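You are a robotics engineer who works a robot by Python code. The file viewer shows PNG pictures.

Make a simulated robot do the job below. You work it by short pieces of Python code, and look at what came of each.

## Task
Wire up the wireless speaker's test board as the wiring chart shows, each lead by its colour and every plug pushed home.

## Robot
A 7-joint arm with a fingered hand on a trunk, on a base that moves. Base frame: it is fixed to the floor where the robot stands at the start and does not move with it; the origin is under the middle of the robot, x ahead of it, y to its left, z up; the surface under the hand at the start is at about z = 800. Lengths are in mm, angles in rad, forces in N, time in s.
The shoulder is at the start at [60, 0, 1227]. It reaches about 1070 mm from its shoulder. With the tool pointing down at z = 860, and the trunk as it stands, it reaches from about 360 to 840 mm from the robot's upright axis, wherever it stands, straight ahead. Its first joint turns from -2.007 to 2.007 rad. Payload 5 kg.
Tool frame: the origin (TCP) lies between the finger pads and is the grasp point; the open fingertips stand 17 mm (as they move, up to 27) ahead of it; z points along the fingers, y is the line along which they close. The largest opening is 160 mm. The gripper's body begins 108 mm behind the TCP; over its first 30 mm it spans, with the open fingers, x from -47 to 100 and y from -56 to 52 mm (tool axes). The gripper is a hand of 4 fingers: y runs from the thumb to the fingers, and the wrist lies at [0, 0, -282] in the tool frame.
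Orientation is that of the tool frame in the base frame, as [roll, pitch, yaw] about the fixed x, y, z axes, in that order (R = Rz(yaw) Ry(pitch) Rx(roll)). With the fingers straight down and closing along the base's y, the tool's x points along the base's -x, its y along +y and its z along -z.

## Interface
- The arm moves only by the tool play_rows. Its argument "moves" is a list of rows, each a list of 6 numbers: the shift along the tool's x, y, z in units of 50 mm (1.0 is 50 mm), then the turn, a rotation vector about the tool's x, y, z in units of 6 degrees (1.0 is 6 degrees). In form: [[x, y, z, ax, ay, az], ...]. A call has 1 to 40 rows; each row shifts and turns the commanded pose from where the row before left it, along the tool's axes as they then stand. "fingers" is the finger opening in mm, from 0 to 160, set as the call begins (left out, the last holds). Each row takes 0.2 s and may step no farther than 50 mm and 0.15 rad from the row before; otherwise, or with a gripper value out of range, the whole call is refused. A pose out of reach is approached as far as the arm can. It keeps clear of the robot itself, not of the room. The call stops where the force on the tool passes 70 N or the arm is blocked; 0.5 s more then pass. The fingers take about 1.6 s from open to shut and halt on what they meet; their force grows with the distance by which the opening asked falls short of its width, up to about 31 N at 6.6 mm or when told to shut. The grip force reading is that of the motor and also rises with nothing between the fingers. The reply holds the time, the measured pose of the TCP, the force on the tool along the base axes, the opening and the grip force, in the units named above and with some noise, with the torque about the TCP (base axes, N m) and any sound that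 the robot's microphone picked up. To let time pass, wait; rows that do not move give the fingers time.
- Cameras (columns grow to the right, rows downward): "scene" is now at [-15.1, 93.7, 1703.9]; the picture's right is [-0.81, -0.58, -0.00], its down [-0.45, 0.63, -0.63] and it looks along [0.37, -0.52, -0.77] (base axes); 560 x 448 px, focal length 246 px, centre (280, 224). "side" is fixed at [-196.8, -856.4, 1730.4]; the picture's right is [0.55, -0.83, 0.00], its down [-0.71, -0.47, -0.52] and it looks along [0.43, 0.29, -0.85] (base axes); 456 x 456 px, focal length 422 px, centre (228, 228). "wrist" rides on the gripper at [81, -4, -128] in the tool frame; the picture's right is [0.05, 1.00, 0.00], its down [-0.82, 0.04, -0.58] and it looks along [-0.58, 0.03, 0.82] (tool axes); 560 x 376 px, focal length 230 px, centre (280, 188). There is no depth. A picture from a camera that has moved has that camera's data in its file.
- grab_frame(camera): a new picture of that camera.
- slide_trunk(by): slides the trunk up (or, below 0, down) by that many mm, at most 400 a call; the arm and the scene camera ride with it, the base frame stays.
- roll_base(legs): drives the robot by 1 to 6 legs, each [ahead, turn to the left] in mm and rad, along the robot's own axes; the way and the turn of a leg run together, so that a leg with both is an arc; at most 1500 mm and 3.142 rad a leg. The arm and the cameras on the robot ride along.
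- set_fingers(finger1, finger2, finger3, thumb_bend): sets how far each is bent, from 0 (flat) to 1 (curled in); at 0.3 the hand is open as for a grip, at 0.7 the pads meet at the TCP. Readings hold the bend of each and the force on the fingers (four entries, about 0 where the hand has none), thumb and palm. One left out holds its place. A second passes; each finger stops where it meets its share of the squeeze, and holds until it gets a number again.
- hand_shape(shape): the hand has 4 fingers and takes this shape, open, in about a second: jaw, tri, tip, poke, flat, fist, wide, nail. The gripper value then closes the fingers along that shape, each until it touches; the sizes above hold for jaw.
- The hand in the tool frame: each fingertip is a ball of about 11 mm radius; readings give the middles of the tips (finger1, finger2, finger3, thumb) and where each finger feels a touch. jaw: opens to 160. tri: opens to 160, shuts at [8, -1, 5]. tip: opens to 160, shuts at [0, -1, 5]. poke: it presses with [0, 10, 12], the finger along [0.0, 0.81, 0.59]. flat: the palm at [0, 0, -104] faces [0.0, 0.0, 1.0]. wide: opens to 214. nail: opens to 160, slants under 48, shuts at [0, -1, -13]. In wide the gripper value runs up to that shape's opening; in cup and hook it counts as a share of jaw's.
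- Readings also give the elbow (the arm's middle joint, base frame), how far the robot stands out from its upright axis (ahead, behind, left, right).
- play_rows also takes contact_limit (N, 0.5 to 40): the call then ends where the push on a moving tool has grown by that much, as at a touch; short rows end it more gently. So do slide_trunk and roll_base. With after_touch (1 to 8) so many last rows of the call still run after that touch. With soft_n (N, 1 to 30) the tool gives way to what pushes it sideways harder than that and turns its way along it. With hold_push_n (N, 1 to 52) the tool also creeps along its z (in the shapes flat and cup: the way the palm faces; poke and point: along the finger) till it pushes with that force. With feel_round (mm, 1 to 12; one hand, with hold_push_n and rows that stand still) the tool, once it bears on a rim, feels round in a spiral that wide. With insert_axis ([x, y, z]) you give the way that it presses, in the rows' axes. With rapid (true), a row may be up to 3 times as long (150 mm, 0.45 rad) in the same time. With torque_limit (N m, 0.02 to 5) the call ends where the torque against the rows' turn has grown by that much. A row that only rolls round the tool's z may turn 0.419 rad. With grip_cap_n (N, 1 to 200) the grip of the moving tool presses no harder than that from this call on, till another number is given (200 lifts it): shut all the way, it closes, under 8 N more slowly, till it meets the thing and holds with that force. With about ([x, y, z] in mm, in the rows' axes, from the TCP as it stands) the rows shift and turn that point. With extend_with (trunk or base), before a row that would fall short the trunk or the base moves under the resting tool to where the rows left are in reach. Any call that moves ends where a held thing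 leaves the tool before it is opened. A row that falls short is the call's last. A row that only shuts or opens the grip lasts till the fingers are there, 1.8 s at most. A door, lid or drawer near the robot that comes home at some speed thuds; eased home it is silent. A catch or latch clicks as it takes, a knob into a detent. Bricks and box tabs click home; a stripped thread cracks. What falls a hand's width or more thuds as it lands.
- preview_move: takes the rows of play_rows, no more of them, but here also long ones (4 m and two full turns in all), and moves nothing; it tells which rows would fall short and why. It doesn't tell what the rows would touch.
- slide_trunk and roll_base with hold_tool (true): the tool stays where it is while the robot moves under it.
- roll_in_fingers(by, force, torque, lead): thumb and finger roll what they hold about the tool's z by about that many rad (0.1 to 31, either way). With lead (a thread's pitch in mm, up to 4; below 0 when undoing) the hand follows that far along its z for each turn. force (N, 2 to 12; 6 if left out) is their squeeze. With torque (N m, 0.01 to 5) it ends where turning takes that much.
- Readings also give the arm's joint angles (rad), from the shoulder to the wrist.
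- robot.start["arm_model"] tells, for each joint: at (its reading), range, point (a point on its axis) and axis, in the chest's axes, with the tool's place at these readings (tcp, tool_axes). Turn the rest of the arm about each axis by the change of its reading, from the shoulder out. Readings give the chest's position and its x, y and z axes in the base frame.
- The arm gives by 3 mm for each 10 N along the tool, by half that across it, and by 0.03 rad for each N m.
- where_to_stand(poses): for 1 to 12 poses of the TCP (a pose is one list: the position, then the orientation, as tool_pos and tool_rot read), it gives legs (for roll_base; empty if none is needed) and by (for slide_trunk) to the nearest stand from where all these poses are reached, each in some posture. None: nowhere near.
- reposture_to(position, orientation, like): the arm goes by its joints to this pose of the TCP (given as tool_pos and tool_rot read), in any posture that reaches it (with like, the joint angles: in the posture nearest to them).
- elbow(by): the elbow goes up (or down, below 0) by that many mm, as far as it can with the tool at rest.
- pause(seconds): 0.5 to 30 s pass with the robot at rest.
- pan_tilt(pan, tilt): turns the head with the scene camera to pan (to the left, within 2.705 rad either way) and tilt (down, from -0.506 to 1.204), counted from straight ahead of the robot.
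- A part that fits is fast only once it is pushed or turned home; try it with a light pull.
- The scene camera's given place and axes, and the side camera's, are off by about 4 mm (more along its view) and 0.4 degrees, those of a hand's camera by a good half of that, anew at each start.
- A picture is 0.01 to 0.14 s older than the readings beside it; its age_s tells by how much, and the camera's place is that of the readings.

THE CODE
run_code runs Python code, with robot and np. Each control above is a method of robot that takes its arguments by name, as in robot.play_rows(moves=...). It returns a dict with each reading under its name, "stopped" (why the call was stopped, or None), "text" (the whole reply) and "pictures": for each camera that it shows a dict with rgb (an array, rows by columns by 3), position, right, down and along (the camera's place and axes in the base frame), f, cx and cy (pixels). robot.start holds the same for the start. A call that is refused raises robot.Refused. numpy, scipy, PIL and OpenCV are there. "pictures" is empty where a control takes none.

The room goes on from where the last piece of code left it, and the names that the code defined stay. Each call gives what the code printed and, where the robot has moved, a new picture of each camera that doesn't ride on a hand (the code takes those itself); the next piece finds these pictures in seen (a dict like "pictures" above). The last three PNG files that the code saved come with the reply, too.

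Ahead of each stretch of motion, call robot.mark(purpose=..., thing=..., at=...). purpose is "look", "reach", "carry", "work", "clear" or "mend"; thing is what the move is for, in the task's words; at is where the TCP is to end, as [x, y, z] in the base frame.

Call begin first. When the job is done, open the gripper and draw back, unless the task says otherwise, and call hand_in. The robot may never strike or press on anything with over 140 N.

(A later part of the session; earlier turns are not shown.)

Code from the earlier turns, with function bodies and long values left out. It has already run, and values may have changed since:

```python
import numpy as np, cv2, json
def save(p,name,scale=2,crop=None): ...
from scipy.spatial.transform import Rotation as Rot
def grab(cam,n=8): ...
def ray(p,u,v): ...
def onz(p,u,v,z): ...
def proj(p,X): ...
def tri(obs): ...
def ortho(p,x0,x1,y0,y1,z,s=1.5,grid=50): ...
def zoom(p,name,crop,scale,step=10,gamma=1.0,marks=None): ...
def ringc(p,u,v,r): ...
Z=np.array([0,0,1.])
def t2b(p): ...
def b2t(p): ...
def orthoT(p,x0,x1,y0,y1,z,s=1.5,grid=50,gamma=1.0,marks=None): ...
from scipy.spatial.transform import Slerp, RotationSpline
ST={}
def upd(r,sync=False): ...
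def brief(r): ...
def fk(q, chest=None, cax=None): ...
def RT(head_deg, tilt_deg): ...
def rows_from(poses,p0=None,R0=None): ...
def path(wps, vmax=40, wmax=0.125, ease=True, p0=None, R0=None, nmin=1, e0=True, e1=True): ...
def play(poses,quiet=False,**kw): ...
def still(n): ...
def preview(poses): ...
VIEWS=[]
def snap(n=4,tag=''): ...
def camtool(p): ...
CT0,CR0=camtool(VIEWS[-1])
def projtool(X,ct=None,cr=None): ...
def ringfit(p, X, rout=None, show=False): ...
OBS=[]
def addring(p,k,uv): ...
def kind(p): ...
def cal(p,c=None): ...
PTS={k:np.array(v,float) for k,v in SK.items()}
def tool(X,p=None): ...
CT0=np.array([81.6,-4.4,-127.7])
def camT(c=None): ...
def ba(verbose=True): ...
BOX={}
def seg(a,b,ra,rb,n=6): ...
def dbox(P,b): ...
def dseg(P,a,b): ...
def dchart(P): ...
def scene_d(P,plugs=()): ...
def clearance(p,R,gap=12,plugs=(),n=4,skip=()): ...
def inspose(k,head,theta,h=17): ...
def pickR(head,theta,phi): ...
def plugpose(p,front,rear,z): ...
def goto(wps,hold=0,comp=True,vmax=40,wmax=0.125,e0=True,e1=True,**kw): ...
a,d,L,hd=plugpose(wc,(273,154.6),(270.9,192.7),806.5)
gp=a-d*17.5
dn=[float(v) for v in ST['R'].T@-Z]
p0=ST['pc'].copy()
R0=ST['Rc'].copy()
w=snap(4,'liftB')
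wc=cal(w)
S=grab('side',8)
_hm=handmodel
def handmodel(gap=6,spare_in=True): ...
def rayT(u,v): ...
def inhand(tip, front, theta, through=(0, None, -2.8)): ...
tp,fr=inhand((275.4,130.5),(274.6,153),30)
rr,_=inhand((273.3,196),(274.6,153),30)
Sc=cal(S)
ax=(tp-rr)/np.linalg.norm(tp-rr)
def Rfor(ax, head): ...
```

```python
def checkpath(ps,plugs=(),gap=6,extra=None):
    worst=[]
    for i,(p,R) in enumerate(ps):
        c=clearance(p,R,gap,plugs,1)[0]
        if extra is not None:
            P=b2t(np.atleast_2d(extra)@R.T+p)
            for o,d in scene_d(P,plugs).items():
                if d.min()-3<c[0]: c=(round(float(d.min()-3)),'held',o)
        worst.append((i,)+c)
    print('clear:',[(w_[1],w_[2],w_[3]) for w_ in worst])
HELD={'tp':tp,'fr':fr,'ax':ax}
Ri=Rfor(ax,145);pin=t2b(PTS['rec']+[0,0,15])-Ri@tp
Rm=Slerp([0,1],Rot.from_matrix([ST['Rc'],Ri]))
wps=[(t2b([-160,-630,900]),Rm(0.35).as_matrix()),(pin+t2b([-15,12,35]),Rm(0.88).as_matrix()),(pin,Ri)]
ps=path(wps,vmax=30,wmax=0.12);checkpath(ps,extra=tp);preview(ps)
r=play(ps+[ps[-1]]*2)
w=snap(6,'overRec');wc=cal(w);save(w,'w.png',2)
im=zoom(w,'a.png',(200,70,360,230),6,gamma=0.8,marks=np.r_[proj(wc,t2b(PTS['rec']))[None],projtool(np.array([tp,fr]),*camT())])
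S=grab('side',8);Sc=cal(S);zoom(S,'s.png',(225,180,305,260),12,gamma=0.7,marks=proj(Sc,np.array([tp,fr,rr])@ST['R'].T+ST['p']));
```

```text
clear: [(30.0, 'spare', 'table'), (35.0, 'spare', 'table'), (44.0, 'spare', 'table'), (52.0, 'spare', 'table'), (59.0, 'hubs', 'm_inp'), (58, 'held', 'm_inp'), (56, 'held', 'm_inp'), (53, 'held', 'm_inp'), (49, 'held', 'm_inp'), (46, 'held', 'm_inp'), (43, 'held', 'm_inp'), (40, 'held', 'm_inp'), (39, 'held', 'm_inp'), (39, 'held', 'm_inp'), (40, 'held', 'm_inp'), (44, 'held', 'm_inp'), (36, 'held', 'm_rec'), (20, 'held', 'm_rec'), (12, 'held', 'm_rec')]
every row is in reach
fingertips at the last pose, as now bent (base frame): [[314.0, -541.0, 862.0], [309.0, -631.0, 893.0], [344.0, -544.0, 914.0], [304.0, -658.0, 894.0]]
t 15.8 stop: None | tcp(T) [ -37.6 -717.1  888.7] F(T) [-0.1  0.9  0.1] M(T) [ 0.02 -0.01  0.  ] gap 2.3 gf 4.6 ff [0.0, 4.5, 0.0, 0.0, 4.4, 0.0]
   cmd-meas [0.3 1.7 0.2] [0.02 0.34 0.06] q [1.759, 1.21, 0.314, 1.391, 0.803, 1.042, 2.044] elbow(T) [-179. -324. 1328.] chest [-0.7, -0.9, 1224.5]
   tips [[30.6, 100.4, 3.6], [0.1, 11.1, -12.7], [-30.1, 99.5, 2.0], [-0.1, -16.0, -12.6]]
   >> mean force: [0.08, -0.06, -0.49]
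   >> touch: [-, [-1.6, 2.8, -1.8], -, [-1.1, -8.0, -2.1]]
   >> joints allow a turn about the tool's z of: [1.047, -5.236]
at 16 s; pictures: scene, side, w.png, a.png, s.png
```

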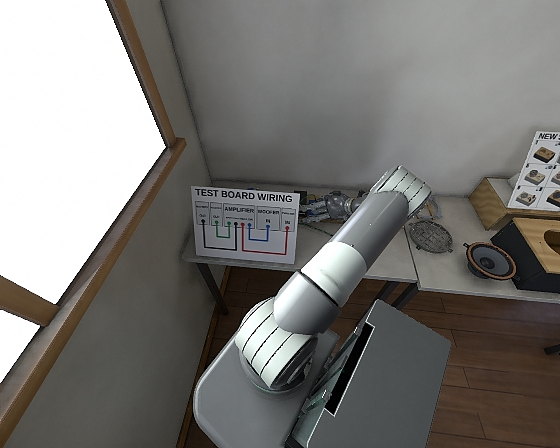

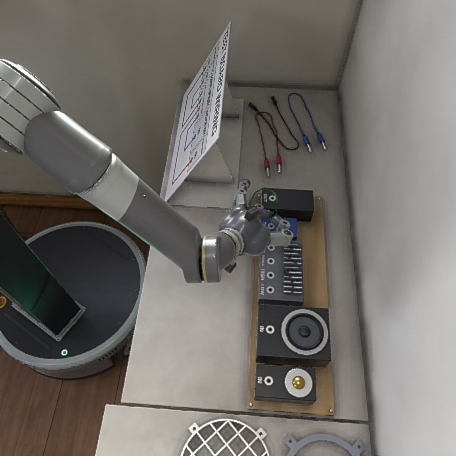

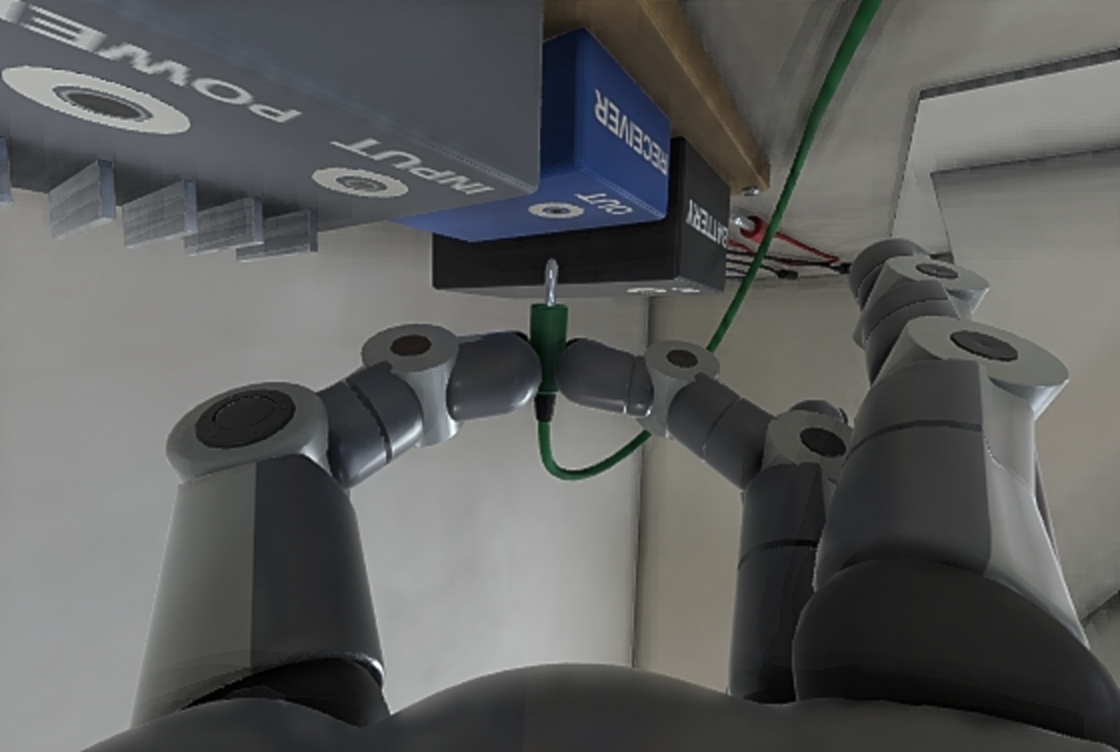

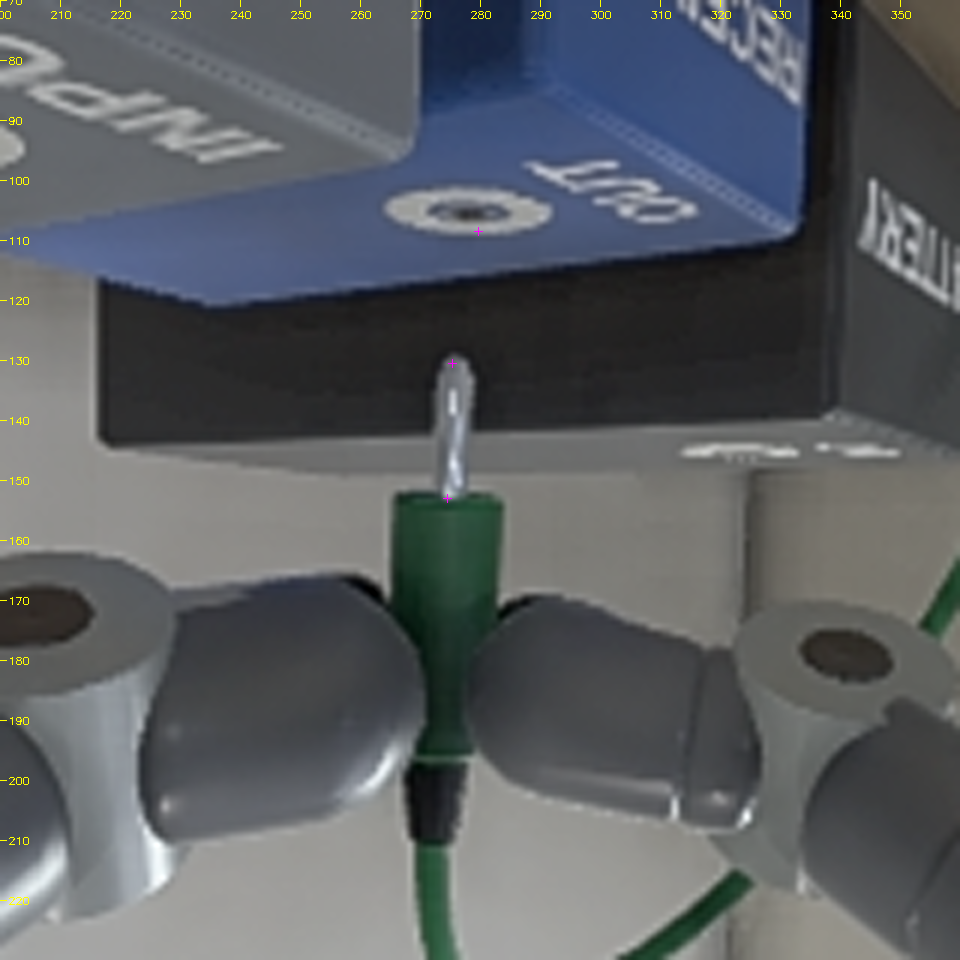

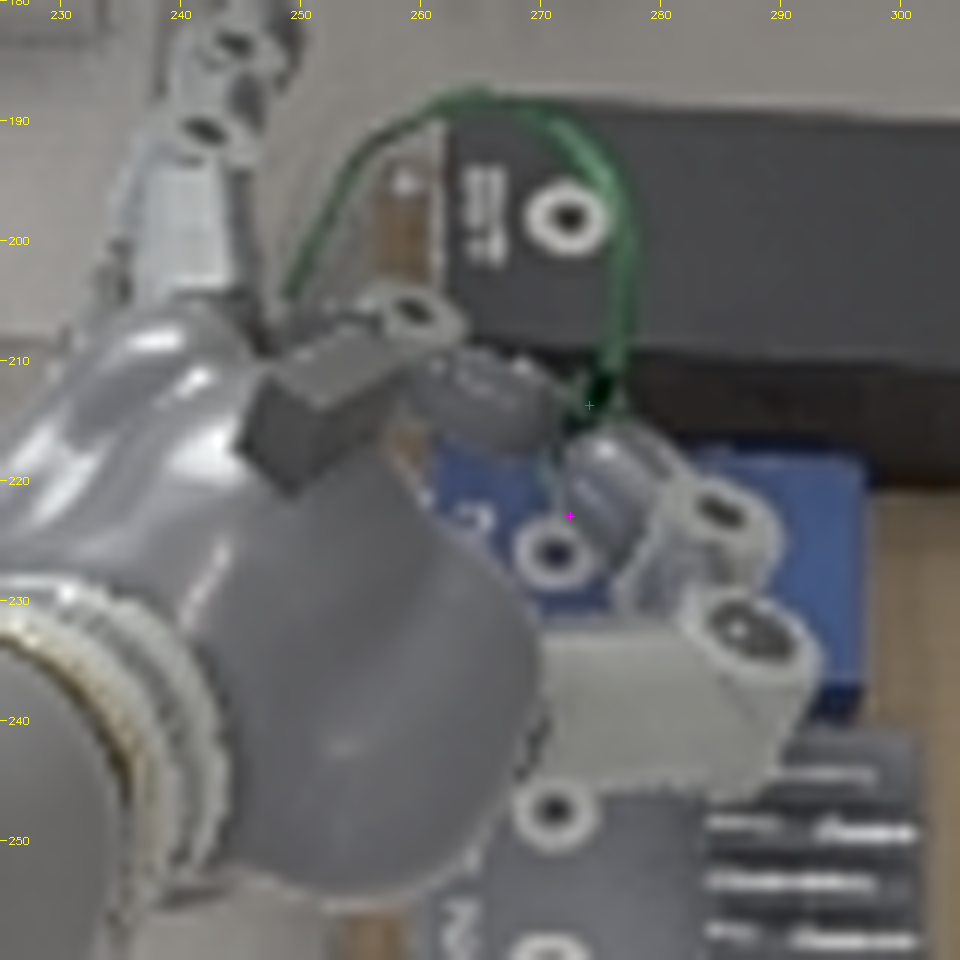

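```python
def addring2(p,k,uv=None):
    pc=cal(p)
    X=t2b(PTS[k]) if uv is None else onz(pc,*uv,PTS[k][2])
    u=ringfit(pc,X);OBS.append((p,k,u[0],u[1]));return u
for k,uv in {'rec':(278,105),'inp':(180,91.5),'pow':(50,50)}.items(): print(k,addring2(w,k,uv).round(2))
# ring centres seen in the two pictures on the way down
for v in VIEWS:
    if v['tag'] in('nearB',):
        vc=cal(v)
        for k in ('inp','pow','high','low'):
            uv=proj(vc,t2b(PTS[k]));print(v['tag'],k,uv.round(1))
ba()
C=grab('scene',10);zoom(C,'c.png',(185,180,305,270),9,step=0)
wc=cal(w);zoom(w,'a.png',(0,20,360,160),4,gamma=0.8,marks=proj(wc,t2b(np.array([PTS[k] for k in ('rec','inp','pow','bat')]))))
save([v for v in VIEWS if v['tag']=='nearB'][0],'w.png',2)
```

```text
rec [278.09 105.44]
inp [180.74  92.  ]
pow [52.74 52.47]
nearB inp [-45.1 178. ]
nearB pow [  5.  113.6]
nearB high [54.6 49.5]
nearB low [104.  -14.1]
chi2 11.2 n 52
wrist [ 0.53 -0.38  2.9  -0.03  0.31  0.29] [0.37 0.41 0.46 0.09 0.08 0.13]
side [-0.34  1.1  -2.18 -0.04 -0.08 -0.12] [3.34 3.27 2.44 0.18 0.19 0.21]
scene [-0.26 -0.15  0.39  0.   -0.06 -0.11] [3.56 3.61 3.59 0.19 0.17 0.27]
bat [  30.6 -716.6  860.8] [1.  0.7 1.1]
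high [-179.1 -717.3  852.8] [0.4 0.6 0.5]
inp [-107.3 -717.1  852.8] [0.3 0.5 0.5]
low [-215.  -717.5  852.8] [0.4 0.6 0.5]
pow [-143.1 -717.2  852.8] [0.3 0.6 0.5]
rec [ -41.1 -716.9  842.7] [0.6 0.5 0.5]
twe [-411.1 -718.5  854.3] [0.6 1.1 1.2]
woo [-311.1 -717.9  868.6] [0.5 0.9 1. ]
at 16 s; pictures: c.png, a.png, w.png
```

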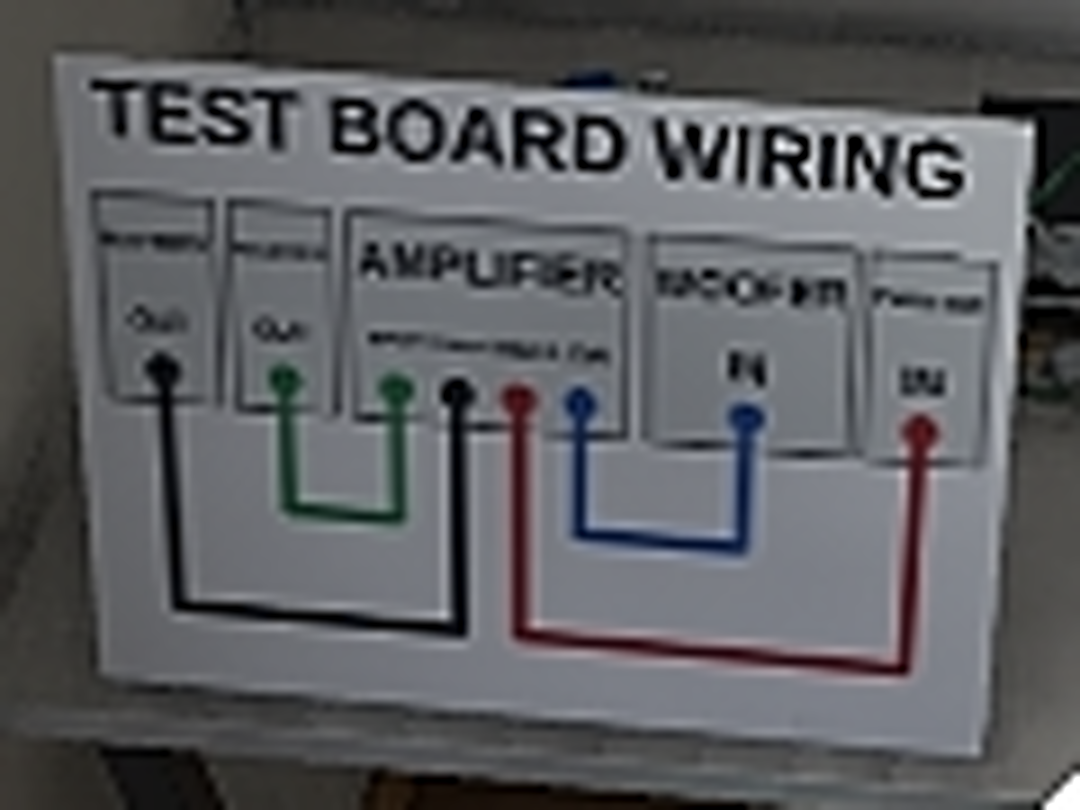

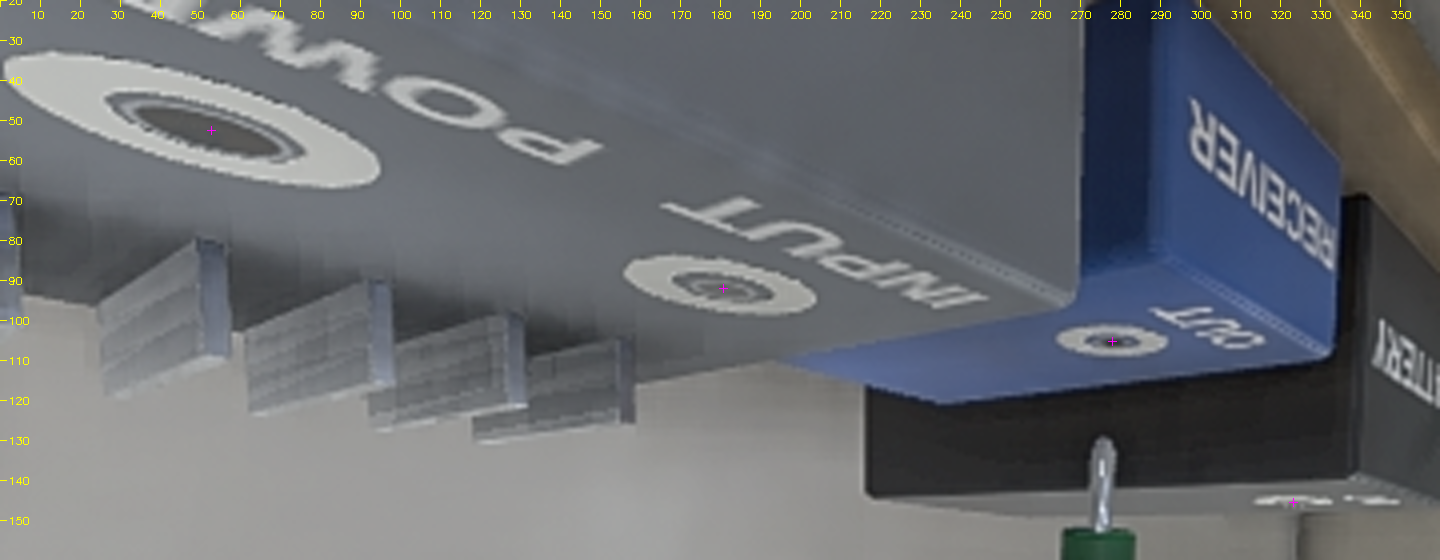

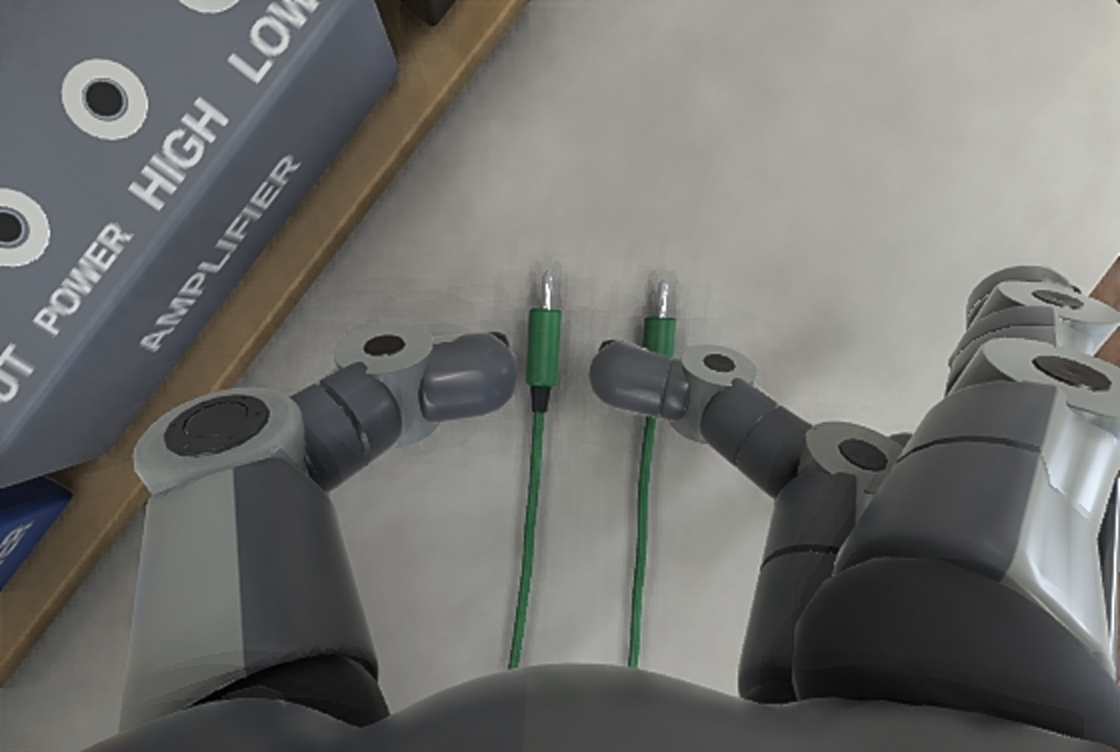

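```python
vn=[v for v in VIEWS if v['tag']=='nearB'][0];print(addring2(vn,'high',(52.5,49.5)))
ba()
for k in BOX: BOX[k][5]=PTS[k][2]
def toolpose(p):
    M=np.stack([p['right'],p['down'],p['along']],1);u_,_,vt=np.linalg.svd(M);M=u_@vt
    u_,_,vt=np.linalg.svd(CR0);R=M@(u_@vt).T
    return np.array(p['position'])-R@CT0,R
print([ (v['tR'].T@(v['position']-v['tp'])).round(1).tolist() for v in VIEWS])
tp,fr=inhand((275.6,128.8),(274.6,152.2),30,(-1,0,-2.5));rr,_=inhand((273.0,195.0),(274.6,153),30,(-1,0,-2.5));print(tp.round(1),fr.round(1),rr.round(1),np.linalg.norm(tp-fr),np.linalg.norm(fr-rr))
pt,Rt=toolpose(w)
tipW=b2t(pt+Rt@tp);print('tip',tipW.round(1),'sock',PTS['rec'].round(1),'axis',b2t(Rt@(tp-rr)/np.linalg.norm(tp-rr)).round(3))
dv=t2b(PTS['rec']-tipW);print(dv)
```

```text
[52.75290894 49.86630077]
chi2 13.8 n 54
wrist [ 0.6  -0.52  3.3  -0.07  0.28  0.29] [0.36 0.38 0.36 0.08 0.07 0.12]
side [-0.44  0.79 -1.45 -0.04 -0.07 -0.08] [3.34 3.25 2.35 0.18 0.19 0.21]
scene [-0.25 -0.18  0.51  0.01 -0.07 -0.1 ] [3.56 3.61 3.59 0.19 0.17 0.27]
bat [  30.8 -716.6  860.9] [1.  0.7 1.1]
high [-178.7 -717.3  852.8] [0.2 0.6 0.4]
inp [-107.1 -717.1  852.8] [0.3 0.5 0.4]
low [-214.7 -717.4  852.8] [0.3 0.6 0.4]
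pow [-142.8 -717.2  852.8] [0.2 0.6 0.4]
rec [ -41.  -717.   842.8] [0.6 0.5 0.5]
twe [-410.7 -718.3  854.4] [0.6 1.1 1.2]
woo [-310.7 -717.7  868.7] [0.4 0.9 1. ]
[[81.6, -4.4, -127.8], [82.2, -4.6, -127.6], [81.6, -4.2, -128.7], [82.2, -5.4, -128.6], [80.8, -5.8, -126.5], [81.1, -5.2, -127.5], [82.9, -4.8, -128.2]]
[27.3 -2.7 13.8] [14.7 -2.8  6.6] [-8.9 -2.8 -7. ] 14.499749816819731 27.22503324712323
tip [ -41.6 -718.1  857. ] sock [ -41.  -717.   842.8] axis [ 0.01   0.009 -1.   ]
[  0.02609697   1.24805796 -14.17220839]
at 16 s; pictures: none, as the robot has not moved
```

```python
robot.mark(purpose='work',thing='green plug into RECEIVER OUT',at=list(ST['p']+dv-Z*14))
p0=ST['pc'].copy();R0=ST['Rc'].copy();lat=dv*[1,1,0]
ps=[(p0+lat*f+Z*z,R0) for f,z in ((0.6,-4),(1,-8),(1,-11),(1,-13),(1,-14.5),(1,-16),(1,-17.5),(1,-19),(1,-20.5),(1,-22))]
r=play(ps,contact_limit=2)
w=snap(4,'inRec');wc=cal(w);pt,Rt=toolpose(w);print('tip',b2t(pt+Rt@tp).round(1))
im=zoom(w,'a.png',(220,100,340,220),8,gamma=0.8,marks=np.r_[proj(wc,t2b(PTS['rec']))[None],projtool(np.array([tp,fr]),*camT())])
```

```text
t 18.3 stop: stopped in row 10: the force on the tool changed by as much as was asked; the commanded pose now lies on the row's line, as far along as the tool got | tcp(T) [ -36.6 -715.7  869.5] F(T) [-0.4 -0.1  0.3] M(T) [ 0.03  0.02 -0.02] gap 2.7 gf 5.7 ff [0.0, 4.6, 0.0, 0.0, 4.7, 0.0]
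   cmd-meas [0. 0. 0.] [-0.11  0.21  0.01] q [1.754, 1.246, 0.311, 1.37, 0.808, 1.037, 2.025] elbow(T) [-182. -327. 1314.] chest [-0.7, -1.0, 1224.5]
   tips [[29.8, 98.8, 2.7], [0.1, 11.1, -12.7], [-30.1, 99.5, 2.0], [-0.1, -16.0, -12.6]]
   >> touch: [-, [-2.5, 2.6, -2.8], -, [-1.6, -7.8, -1.6]]
   >> joints allow a turn about the tool's z of: [1.222, -5.236]
   >> stopped in row 10: the force on the tool changed by as much as was asked; the commanded pose now lies on the row's line, as far along as the tool got
tip [ -40.1 -718.   839.5]
at 18 s; pictures: scene, side, a.png
```

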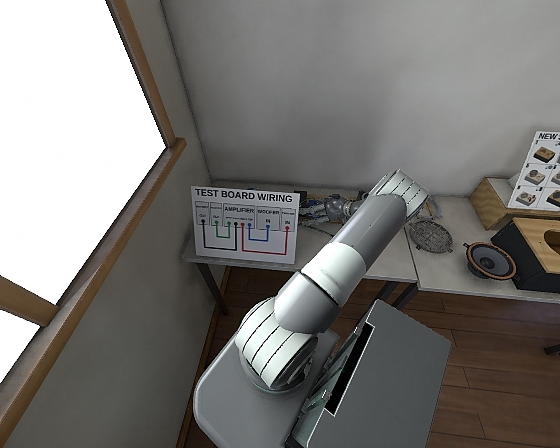

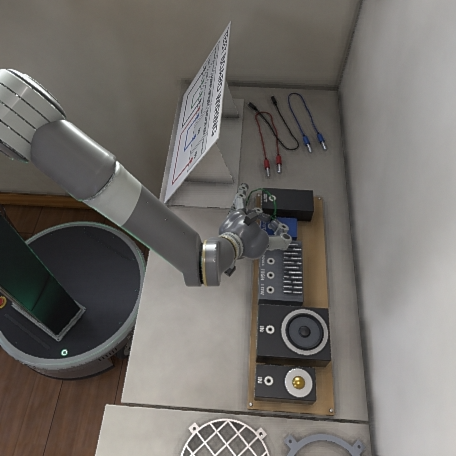

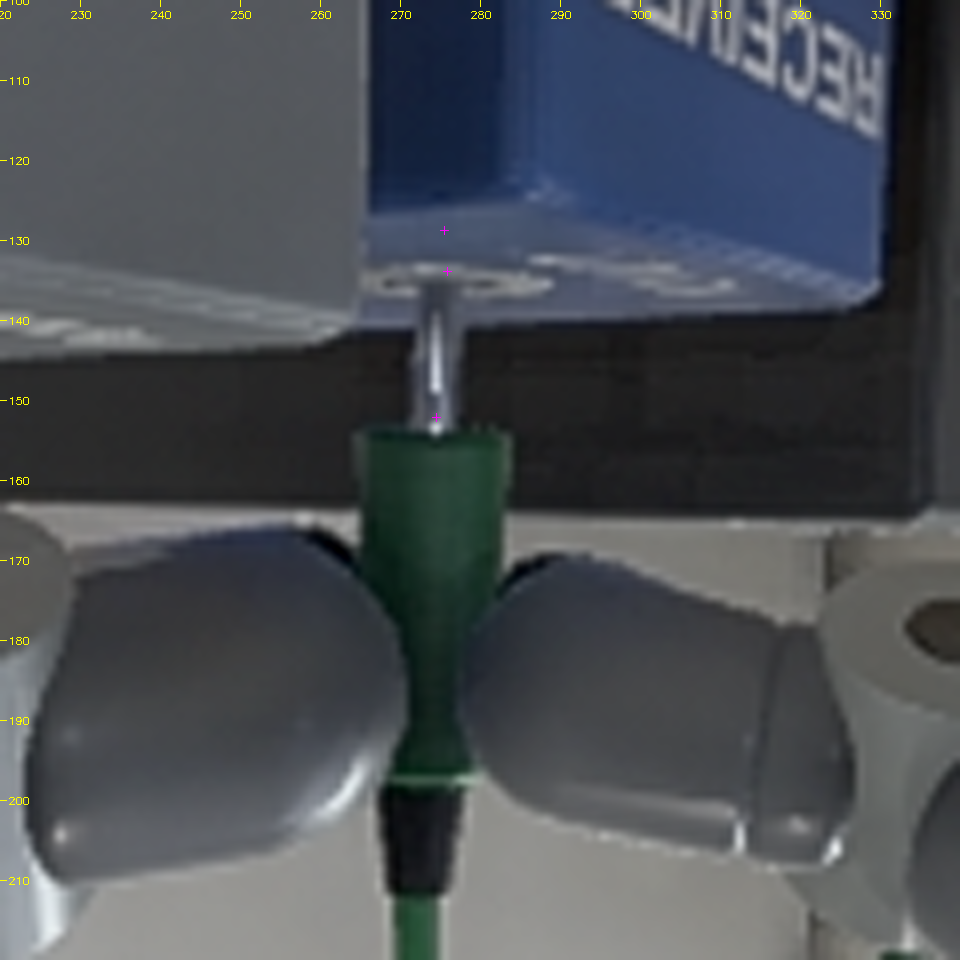

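```python
r=play(still(4),grip_cap_n=20)
w=snap(4,'inRec2');wc=cal(w);pt,Rt=toolpose(w);print('tip',b2t(pt+Rt@tp).round(1))
im=zoom(w,'a.png',(220,100,340,220),8,gamma=0.8,marks=np.r_[proj(wc,t2b(PTS['rec']))[None],projtool(np.array([tp,fr]),*camT())])
```

```text
t 19.1 stop: None | tcp(T) [ -36.6 -715.9  869.7] F(T) [ 0.3 -0.7  0.5] M(T) [ 0.01 -0.02 -0.01] gap 2.1 gf 9.1 ff [0.1, 8.0, 0.0, 0.0, 8.2, 0.1]
   cmd-meas [ 0.   0.2 -0.2] [-0.11  0.21  0.01] q [1.754, 1.246, 0.311, 1.37, 0.808, 1.037, 2.026] elbow(T) [-178. -332. 1313.] chest [-0.7, -0.8, 1224.5]
   tips [[29.4, 94.9, 3.5], [0.1, 11.1, -12.7], [-29.8, 95.9, 4.0], [-0.1, -16.0, -12.6]]
   >> mean force: [-0.01, -0.2, 0.31]
   >> touch: [-, [-2.4, 3.5, -2.6], -, [-2.7, -8.3, -0.7]]
   >> joints allow a turn about the tool's z of: [1.222, -5.236]
tip [ -40.2 -718.1  839.6]
at 19 s; pictures: scene, side, a.png
```

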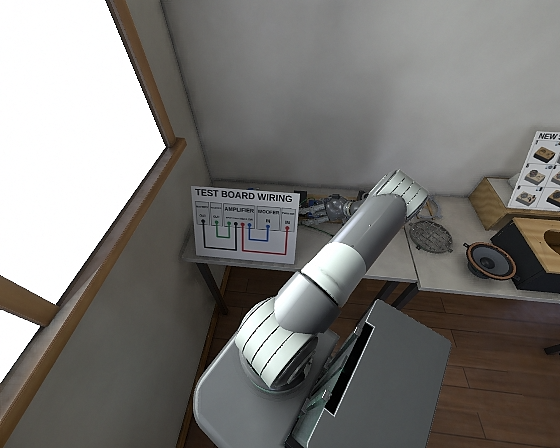

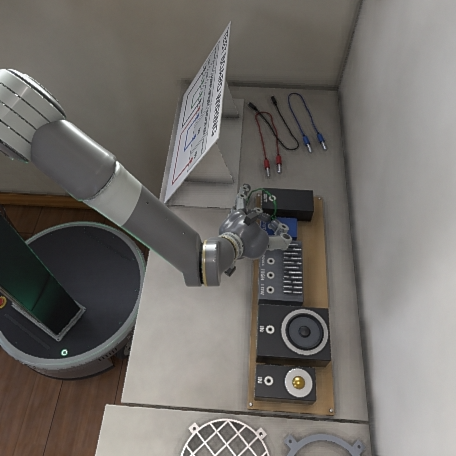

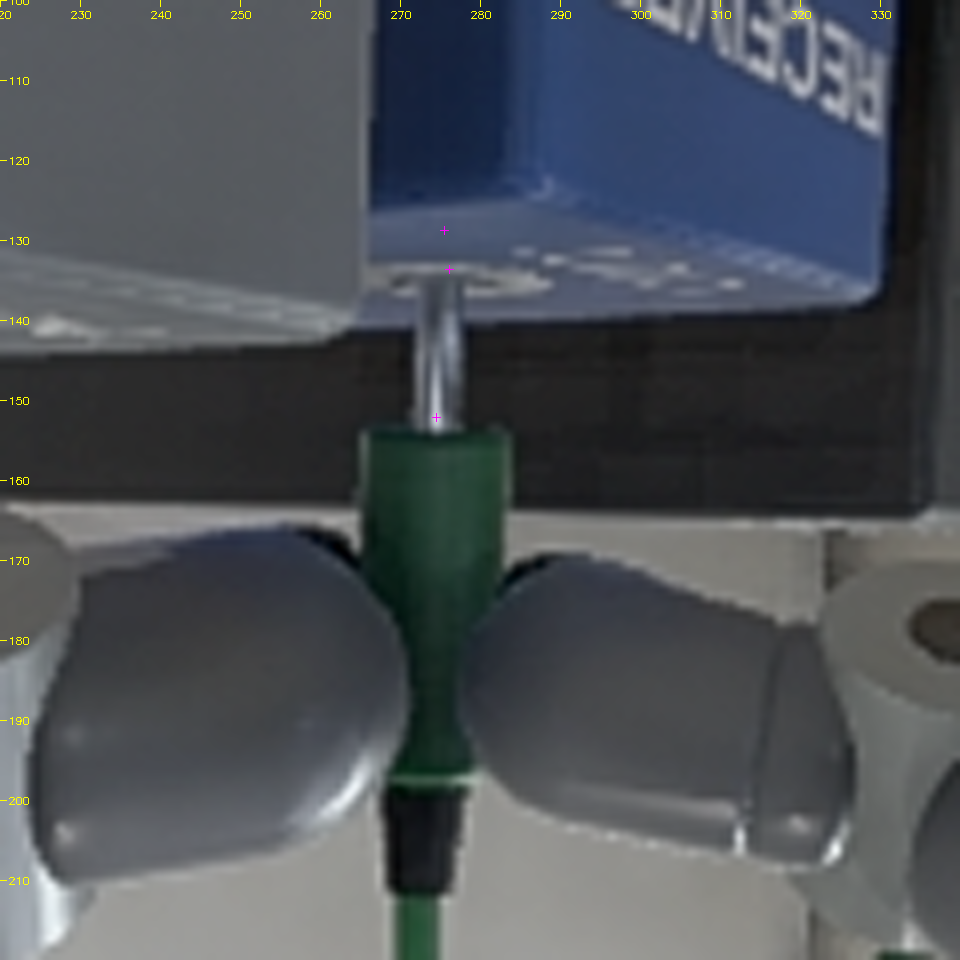

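```python
p0=ST['pc'].copy();R0=ST['Rc'].copy()
ps=[(p0+Z*z,R0) for z in (0,0,-1.5,-3,-4.5,-6,-7.5,-9,-10.5,-12,-13,-14)]
r=play(ps,contact_limit=9,grip_cap_n=200)
def lookin(k,tag='',n=4):
    global w,wc,pt,Rt
    w=snap(n,tag);wc=cal(w);pt,Rt=toolpose(w);print('tip if unslipped',b2t(pt+Rt@tp).round(1),'front',b2t(pt+Rt@fr).round(1),'socket',PTS[k].round(1))
    zoom(w,'a.png',(210,90,350,230),7,gamma=0.75,marks=np.r_[proj(wc,t2b(PTS[k]))[None],projtool(np.array([tp,fr]),*camT())])
lookin('rec')
```

```text
t 21.6 stop: stopped in row 10: the force on the tool changed by as much as was asked; the commanded pose now lies on the row's line, as far along as the tool got | tcp(T) [ -38.6 -715.2  865.1] F(T) [-0.8  1.1  1.1] M(T) [-0.01  0.02  0.01] gap 0.0 gf 31.1 ff [0.0, 26.5, 0.1, 0.0, 25.9, 0.1]
   cmd-meas [0. 0. 0.] [-0.03  0.23  0.05] q [1.752, 1.257, 0.305, 1.36, 0.81, 1.04, 2.019] elbow(T) [-183. -328. 1310.] chest [-0.8, -0.8, 1224.4]
   tips [[29.5, 93.2, 4.0], [0.1, 9.4, -10.5], [-30.5, 93.9, 3.8], [-0.1, -16.0, -12.6]]
   >> touch: [-, [-2.2, 2.6, -1.5], -, [-1.4, -8.3, -1.2]]
   >> joints allow a turn about the tool's z of: [1.222, -5.236]
   >> stopped in row 10: the force on the tool changed by as much as was asked; the commanded pose now lies on the row's line, as far along as the tool got
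tip if unslipped [ -41.2 -715.9  835.4] front [ -41.4 -716.   849.9] socket [ -41.  -717.   842.8]
at 22 s; pictures: scene, side, a.png
```

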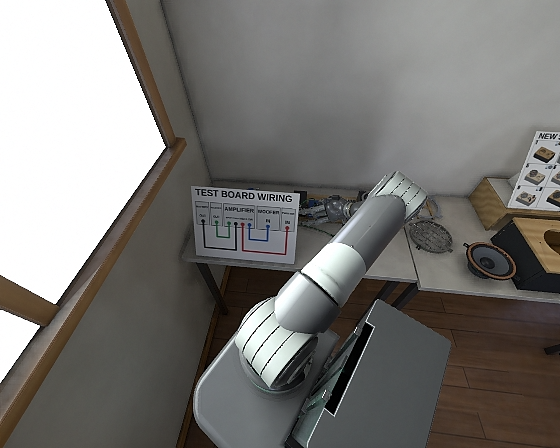

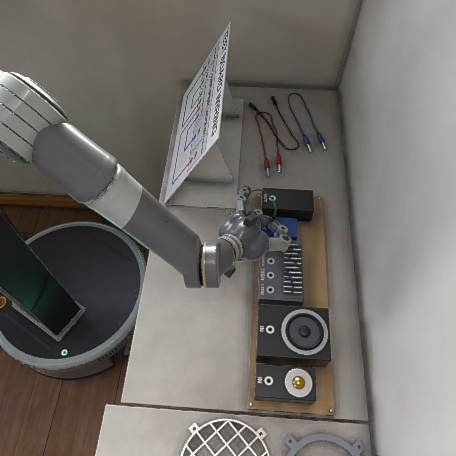

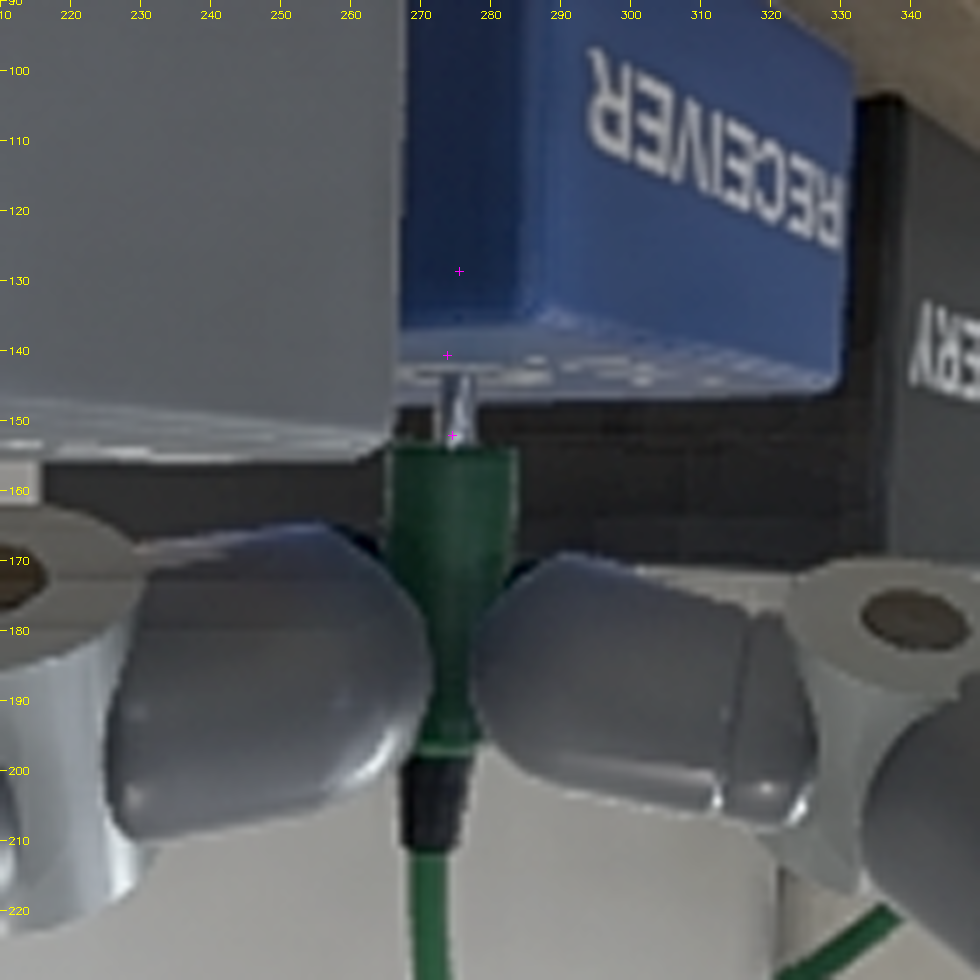

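```python
dn=[float(v) for v in ST['R'].T@-Z]
r=play(still(3),hold_push_n=15,insert_axis=dn)
lookin('rec')
```

```text
t 22.7 stop: None | tcp(T) [ -37.2 -716.   860.3] F(T) [-1.2  2.7  6.6] M(T) [0.01 0.03 0.03] gap 0.0 gf 31.7 ff [0.0, 26.7, 0.1, 0.1, 26.1, 0.0]
   cmd-meas [0. 0. 0.] [0.23 0.39 0.14] q [1.751, 1.269, 0.305, 1.351, 0.813, 1.04, 2.012] elbow(T) [-181. -331. 1304.] chest [-0.7, 0.0, 1226.2]
   tips [[31.0, 94.3, 4.9], [0.7, 10.5, -10.6], [-30.2, 93.7, 5.3], [-0.1, -16.0, -12.6]]
   >> mean force: [-1.63, 0.32, 6.73]
   >> touch: [-, [-1.3, 3.5, -1.4], -, [-1.5, -8.0, -2.4]]
   >> joints allow a turn about the tool's z of: [1.222, -5.236]
tip if unslipped [ -38.8 -717.8  829.1] front [ -39.  -717.9  843.6] socket [ -41.  -717.   842.8]
at 23 s; pictures: scene, side, a.png
```

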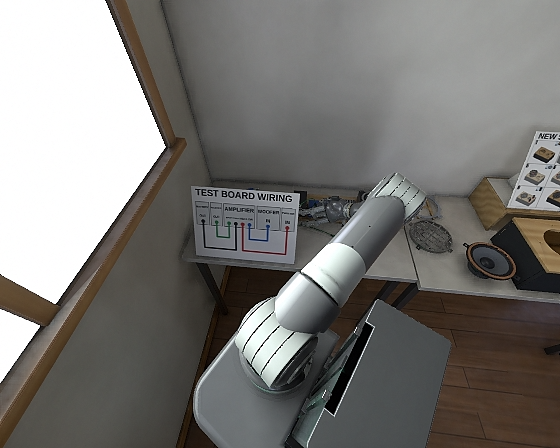

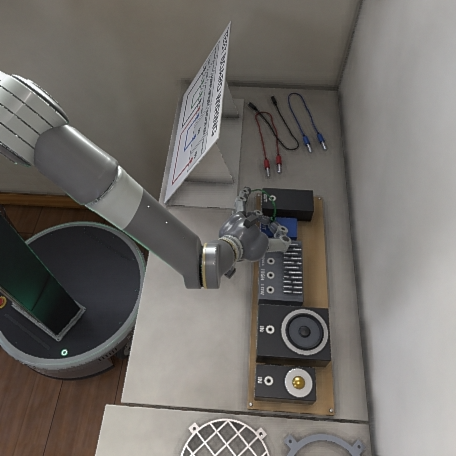

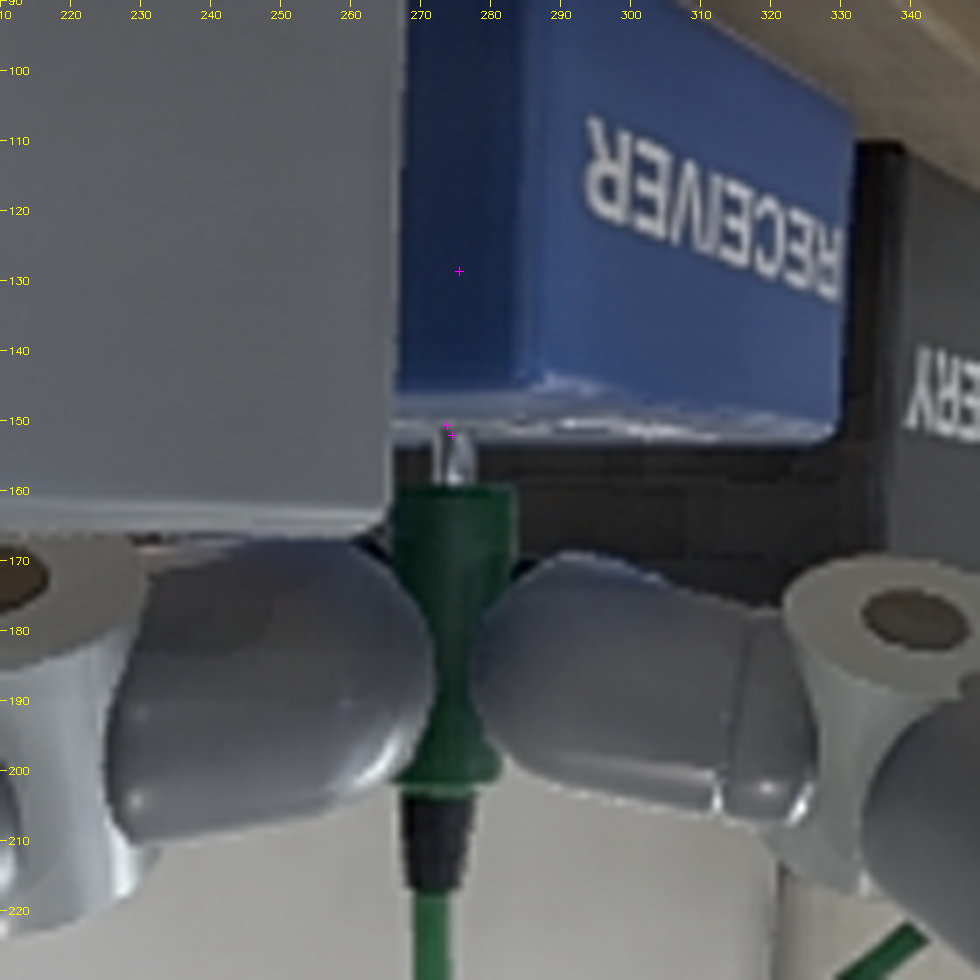

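```python
BALL=np.array([0,-2.2,-12.5])
R0=Ri.copy()
tgt=t2b(PTS['rec']+[0,0,5.2+23])-R0@BALL
print('shift',b2t(tgt-ST['p']).round(1),clearance(tgt-Z*5.5,R0,11,[],4))
ST['pc']=ST['p']-Z*1.0
p0=ST['pc'].copy()
ps=[(p0+Z*1.0,R0),(p0+Z*1.5,R0),(p0*0.6+tgt*0.4+Z*1.5,R0),(p0*0.2+tgt*0.8+Z*0.5,R0),(tgt,R0),(tgt,R0)]
r=play(ps,fingers=17)
lookin('rec');print('ball',b2t(pt+Rt@BALL).round(1))
```

```text
shift [ 6.4 -5.4  4.5] [(2.0, 'thumb', 'fins'), (3.0, 'hubs', 'm_inp'), (9.0, 'thumb', 'm_inp'), (10.0, 'hubs', 'm_rec')]
t 24.4 stop: None | tcp(T) [ -30.7 -720.8  862.5] F(T) [ 1.  -0.2 -1.1] M(T) [ 0.03 -0.01  0.  ] gap 17.0 gf 0.1 ff [0.0, 0.1, 0.0, 0.0, 0.0, 0.0]
   cmd-meas [-0.1 -0.6  2.3] [-0.07  0.26  0.18] q [1.737, 1.264, 0.304, 1.351, 0.822, 1.033, 2.023] elbow(T) [-175. -334. 1307.] chest [0.7, -1.1, 1224.5]
   tips [[29.9, 122.9, -13.8], [-0.8, 18.7, -10.6], [-30.3, 125.1, -14.7], [-0.5, -20.5, -14.4]]
   >> joints allow a turn about the tool's z of: [1.222, -5.236]
tip if unslipped [ -33.1 -721.7  832.8] front [ -33.2 -721.9  847.3] socket [ -41.  -717.   842.8]
ball [ -40.6 -716.3  869.6]
at 24 s; pictures: scene, side, a.png
```

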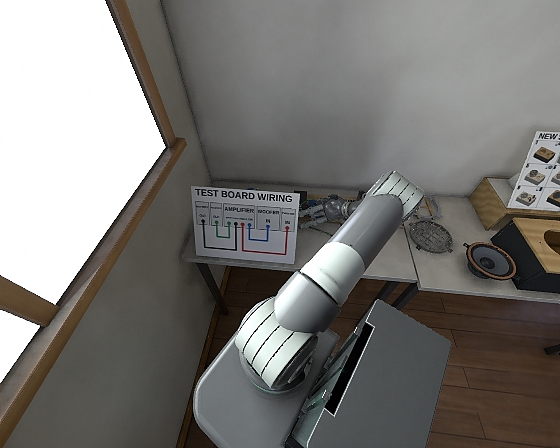

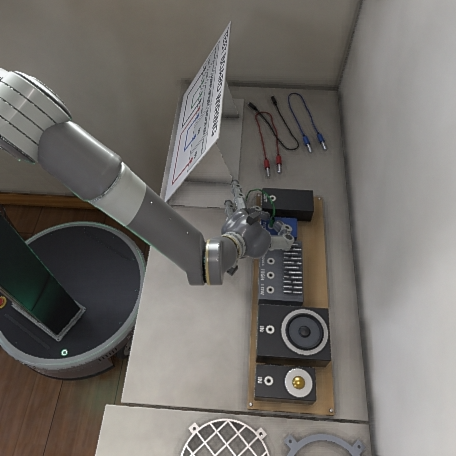

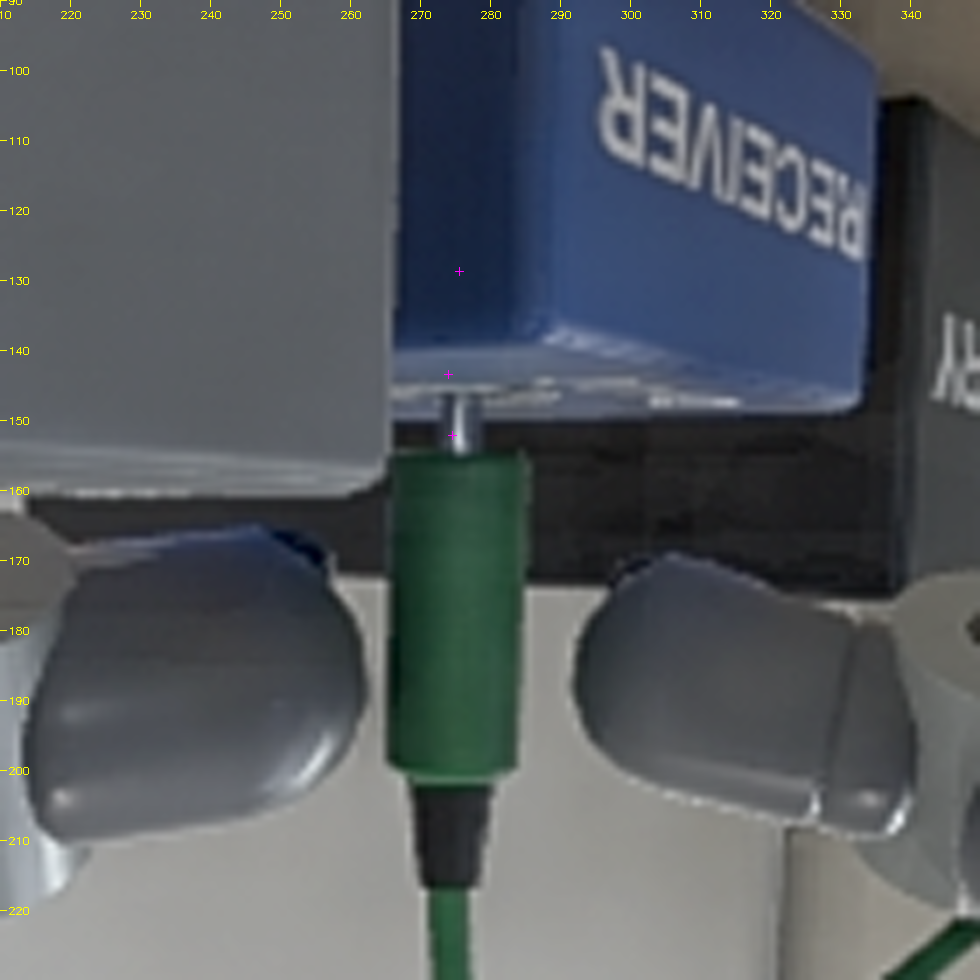

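```python
dn=[float(v) for v in ST['R'].T@-Z]
r=play(still(1),fingers=0)
r=play(still(4),hold_push_n=20,insert_axis=dn)
lookin('rec');print('ball',b2t(pt+Rt@BALL).round(1))
```

```text
t 26.5 stop: None | tcp(T) [ -29.3 -721.   861.4] F(T) [ 1.5  0.3 -0.4] M(T) [-0.02 -0.03  0.04] gap 5.9 gf 30.9 ff [0.0, 26.0, 0.1, 0.0, 25.6, 0.0]
   cmd-meas [-1.5 -0.4  3.4] [-0.11  0.21  0.07] q [1.737, 1.265, 0.305, 1.351, 0.822, 1.033, 2.023] elbow(T) [-175. -334. 1307.] chest [0.8, -1.2, 1224.5]
   tips [[28.8, 101.5, 2.4], [-0.2, 11.7, -12.6], [-30.7, 99.2, 2.4], [0.2, -16.1, -15.4]]
   >> mean force: [0.16, 0.12, -0.07]
   >> touch: [-, [0.1, 5.6, -13.4], -, [-0.3, -7.3, -14.9]]
   >> joints allow a turn about the tool's z of: [1.222, -5.236]
t 27.5 stop: None | tcp(T) [ -30.7 -721.2  854.6] F(T) [ 1.3  0.2 14.7] M(T) [ 0.1   0.23 -0.04] gap 6.3 gf 31.2 ff [0.1, 28.6, 0.0, 0.0, 28.5, 0.1]
   cmd-meas [0. 0. 0.] [0.08 0.28 0.1 ] q [1.733, 1.285, 0.302, 1.333, 0.827, 1.033, 2.016] elbow(T) [-175. -334. 1296.] chest [-0.3, 1.5, 1226.3]
   tips [[30.4, 101.3, 1.5], [-0.2, 11.7, -12.6], [-30.1, 98.1, 4.1], [-0.4, -16.4, -16.5]]
   >> mean force: [0.21, 0.71, 8.72]
   >> touch: [-, [-0.8, 5.0, -13.5], -, [0.8, -6.1, -15.5]]
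   >> joints allow a turn about the tool's z of: [1.222, -5.236]
   >> heard: snap
tip if unslipped [ -32.2 -723.7  825.3] front [ -32.4 -723.8  839.8] socket [ -41.  -717.   842.8]
ball [ -39.7 -718.1  862. ]
at 28 s; pictures: scene, side, a.png
```

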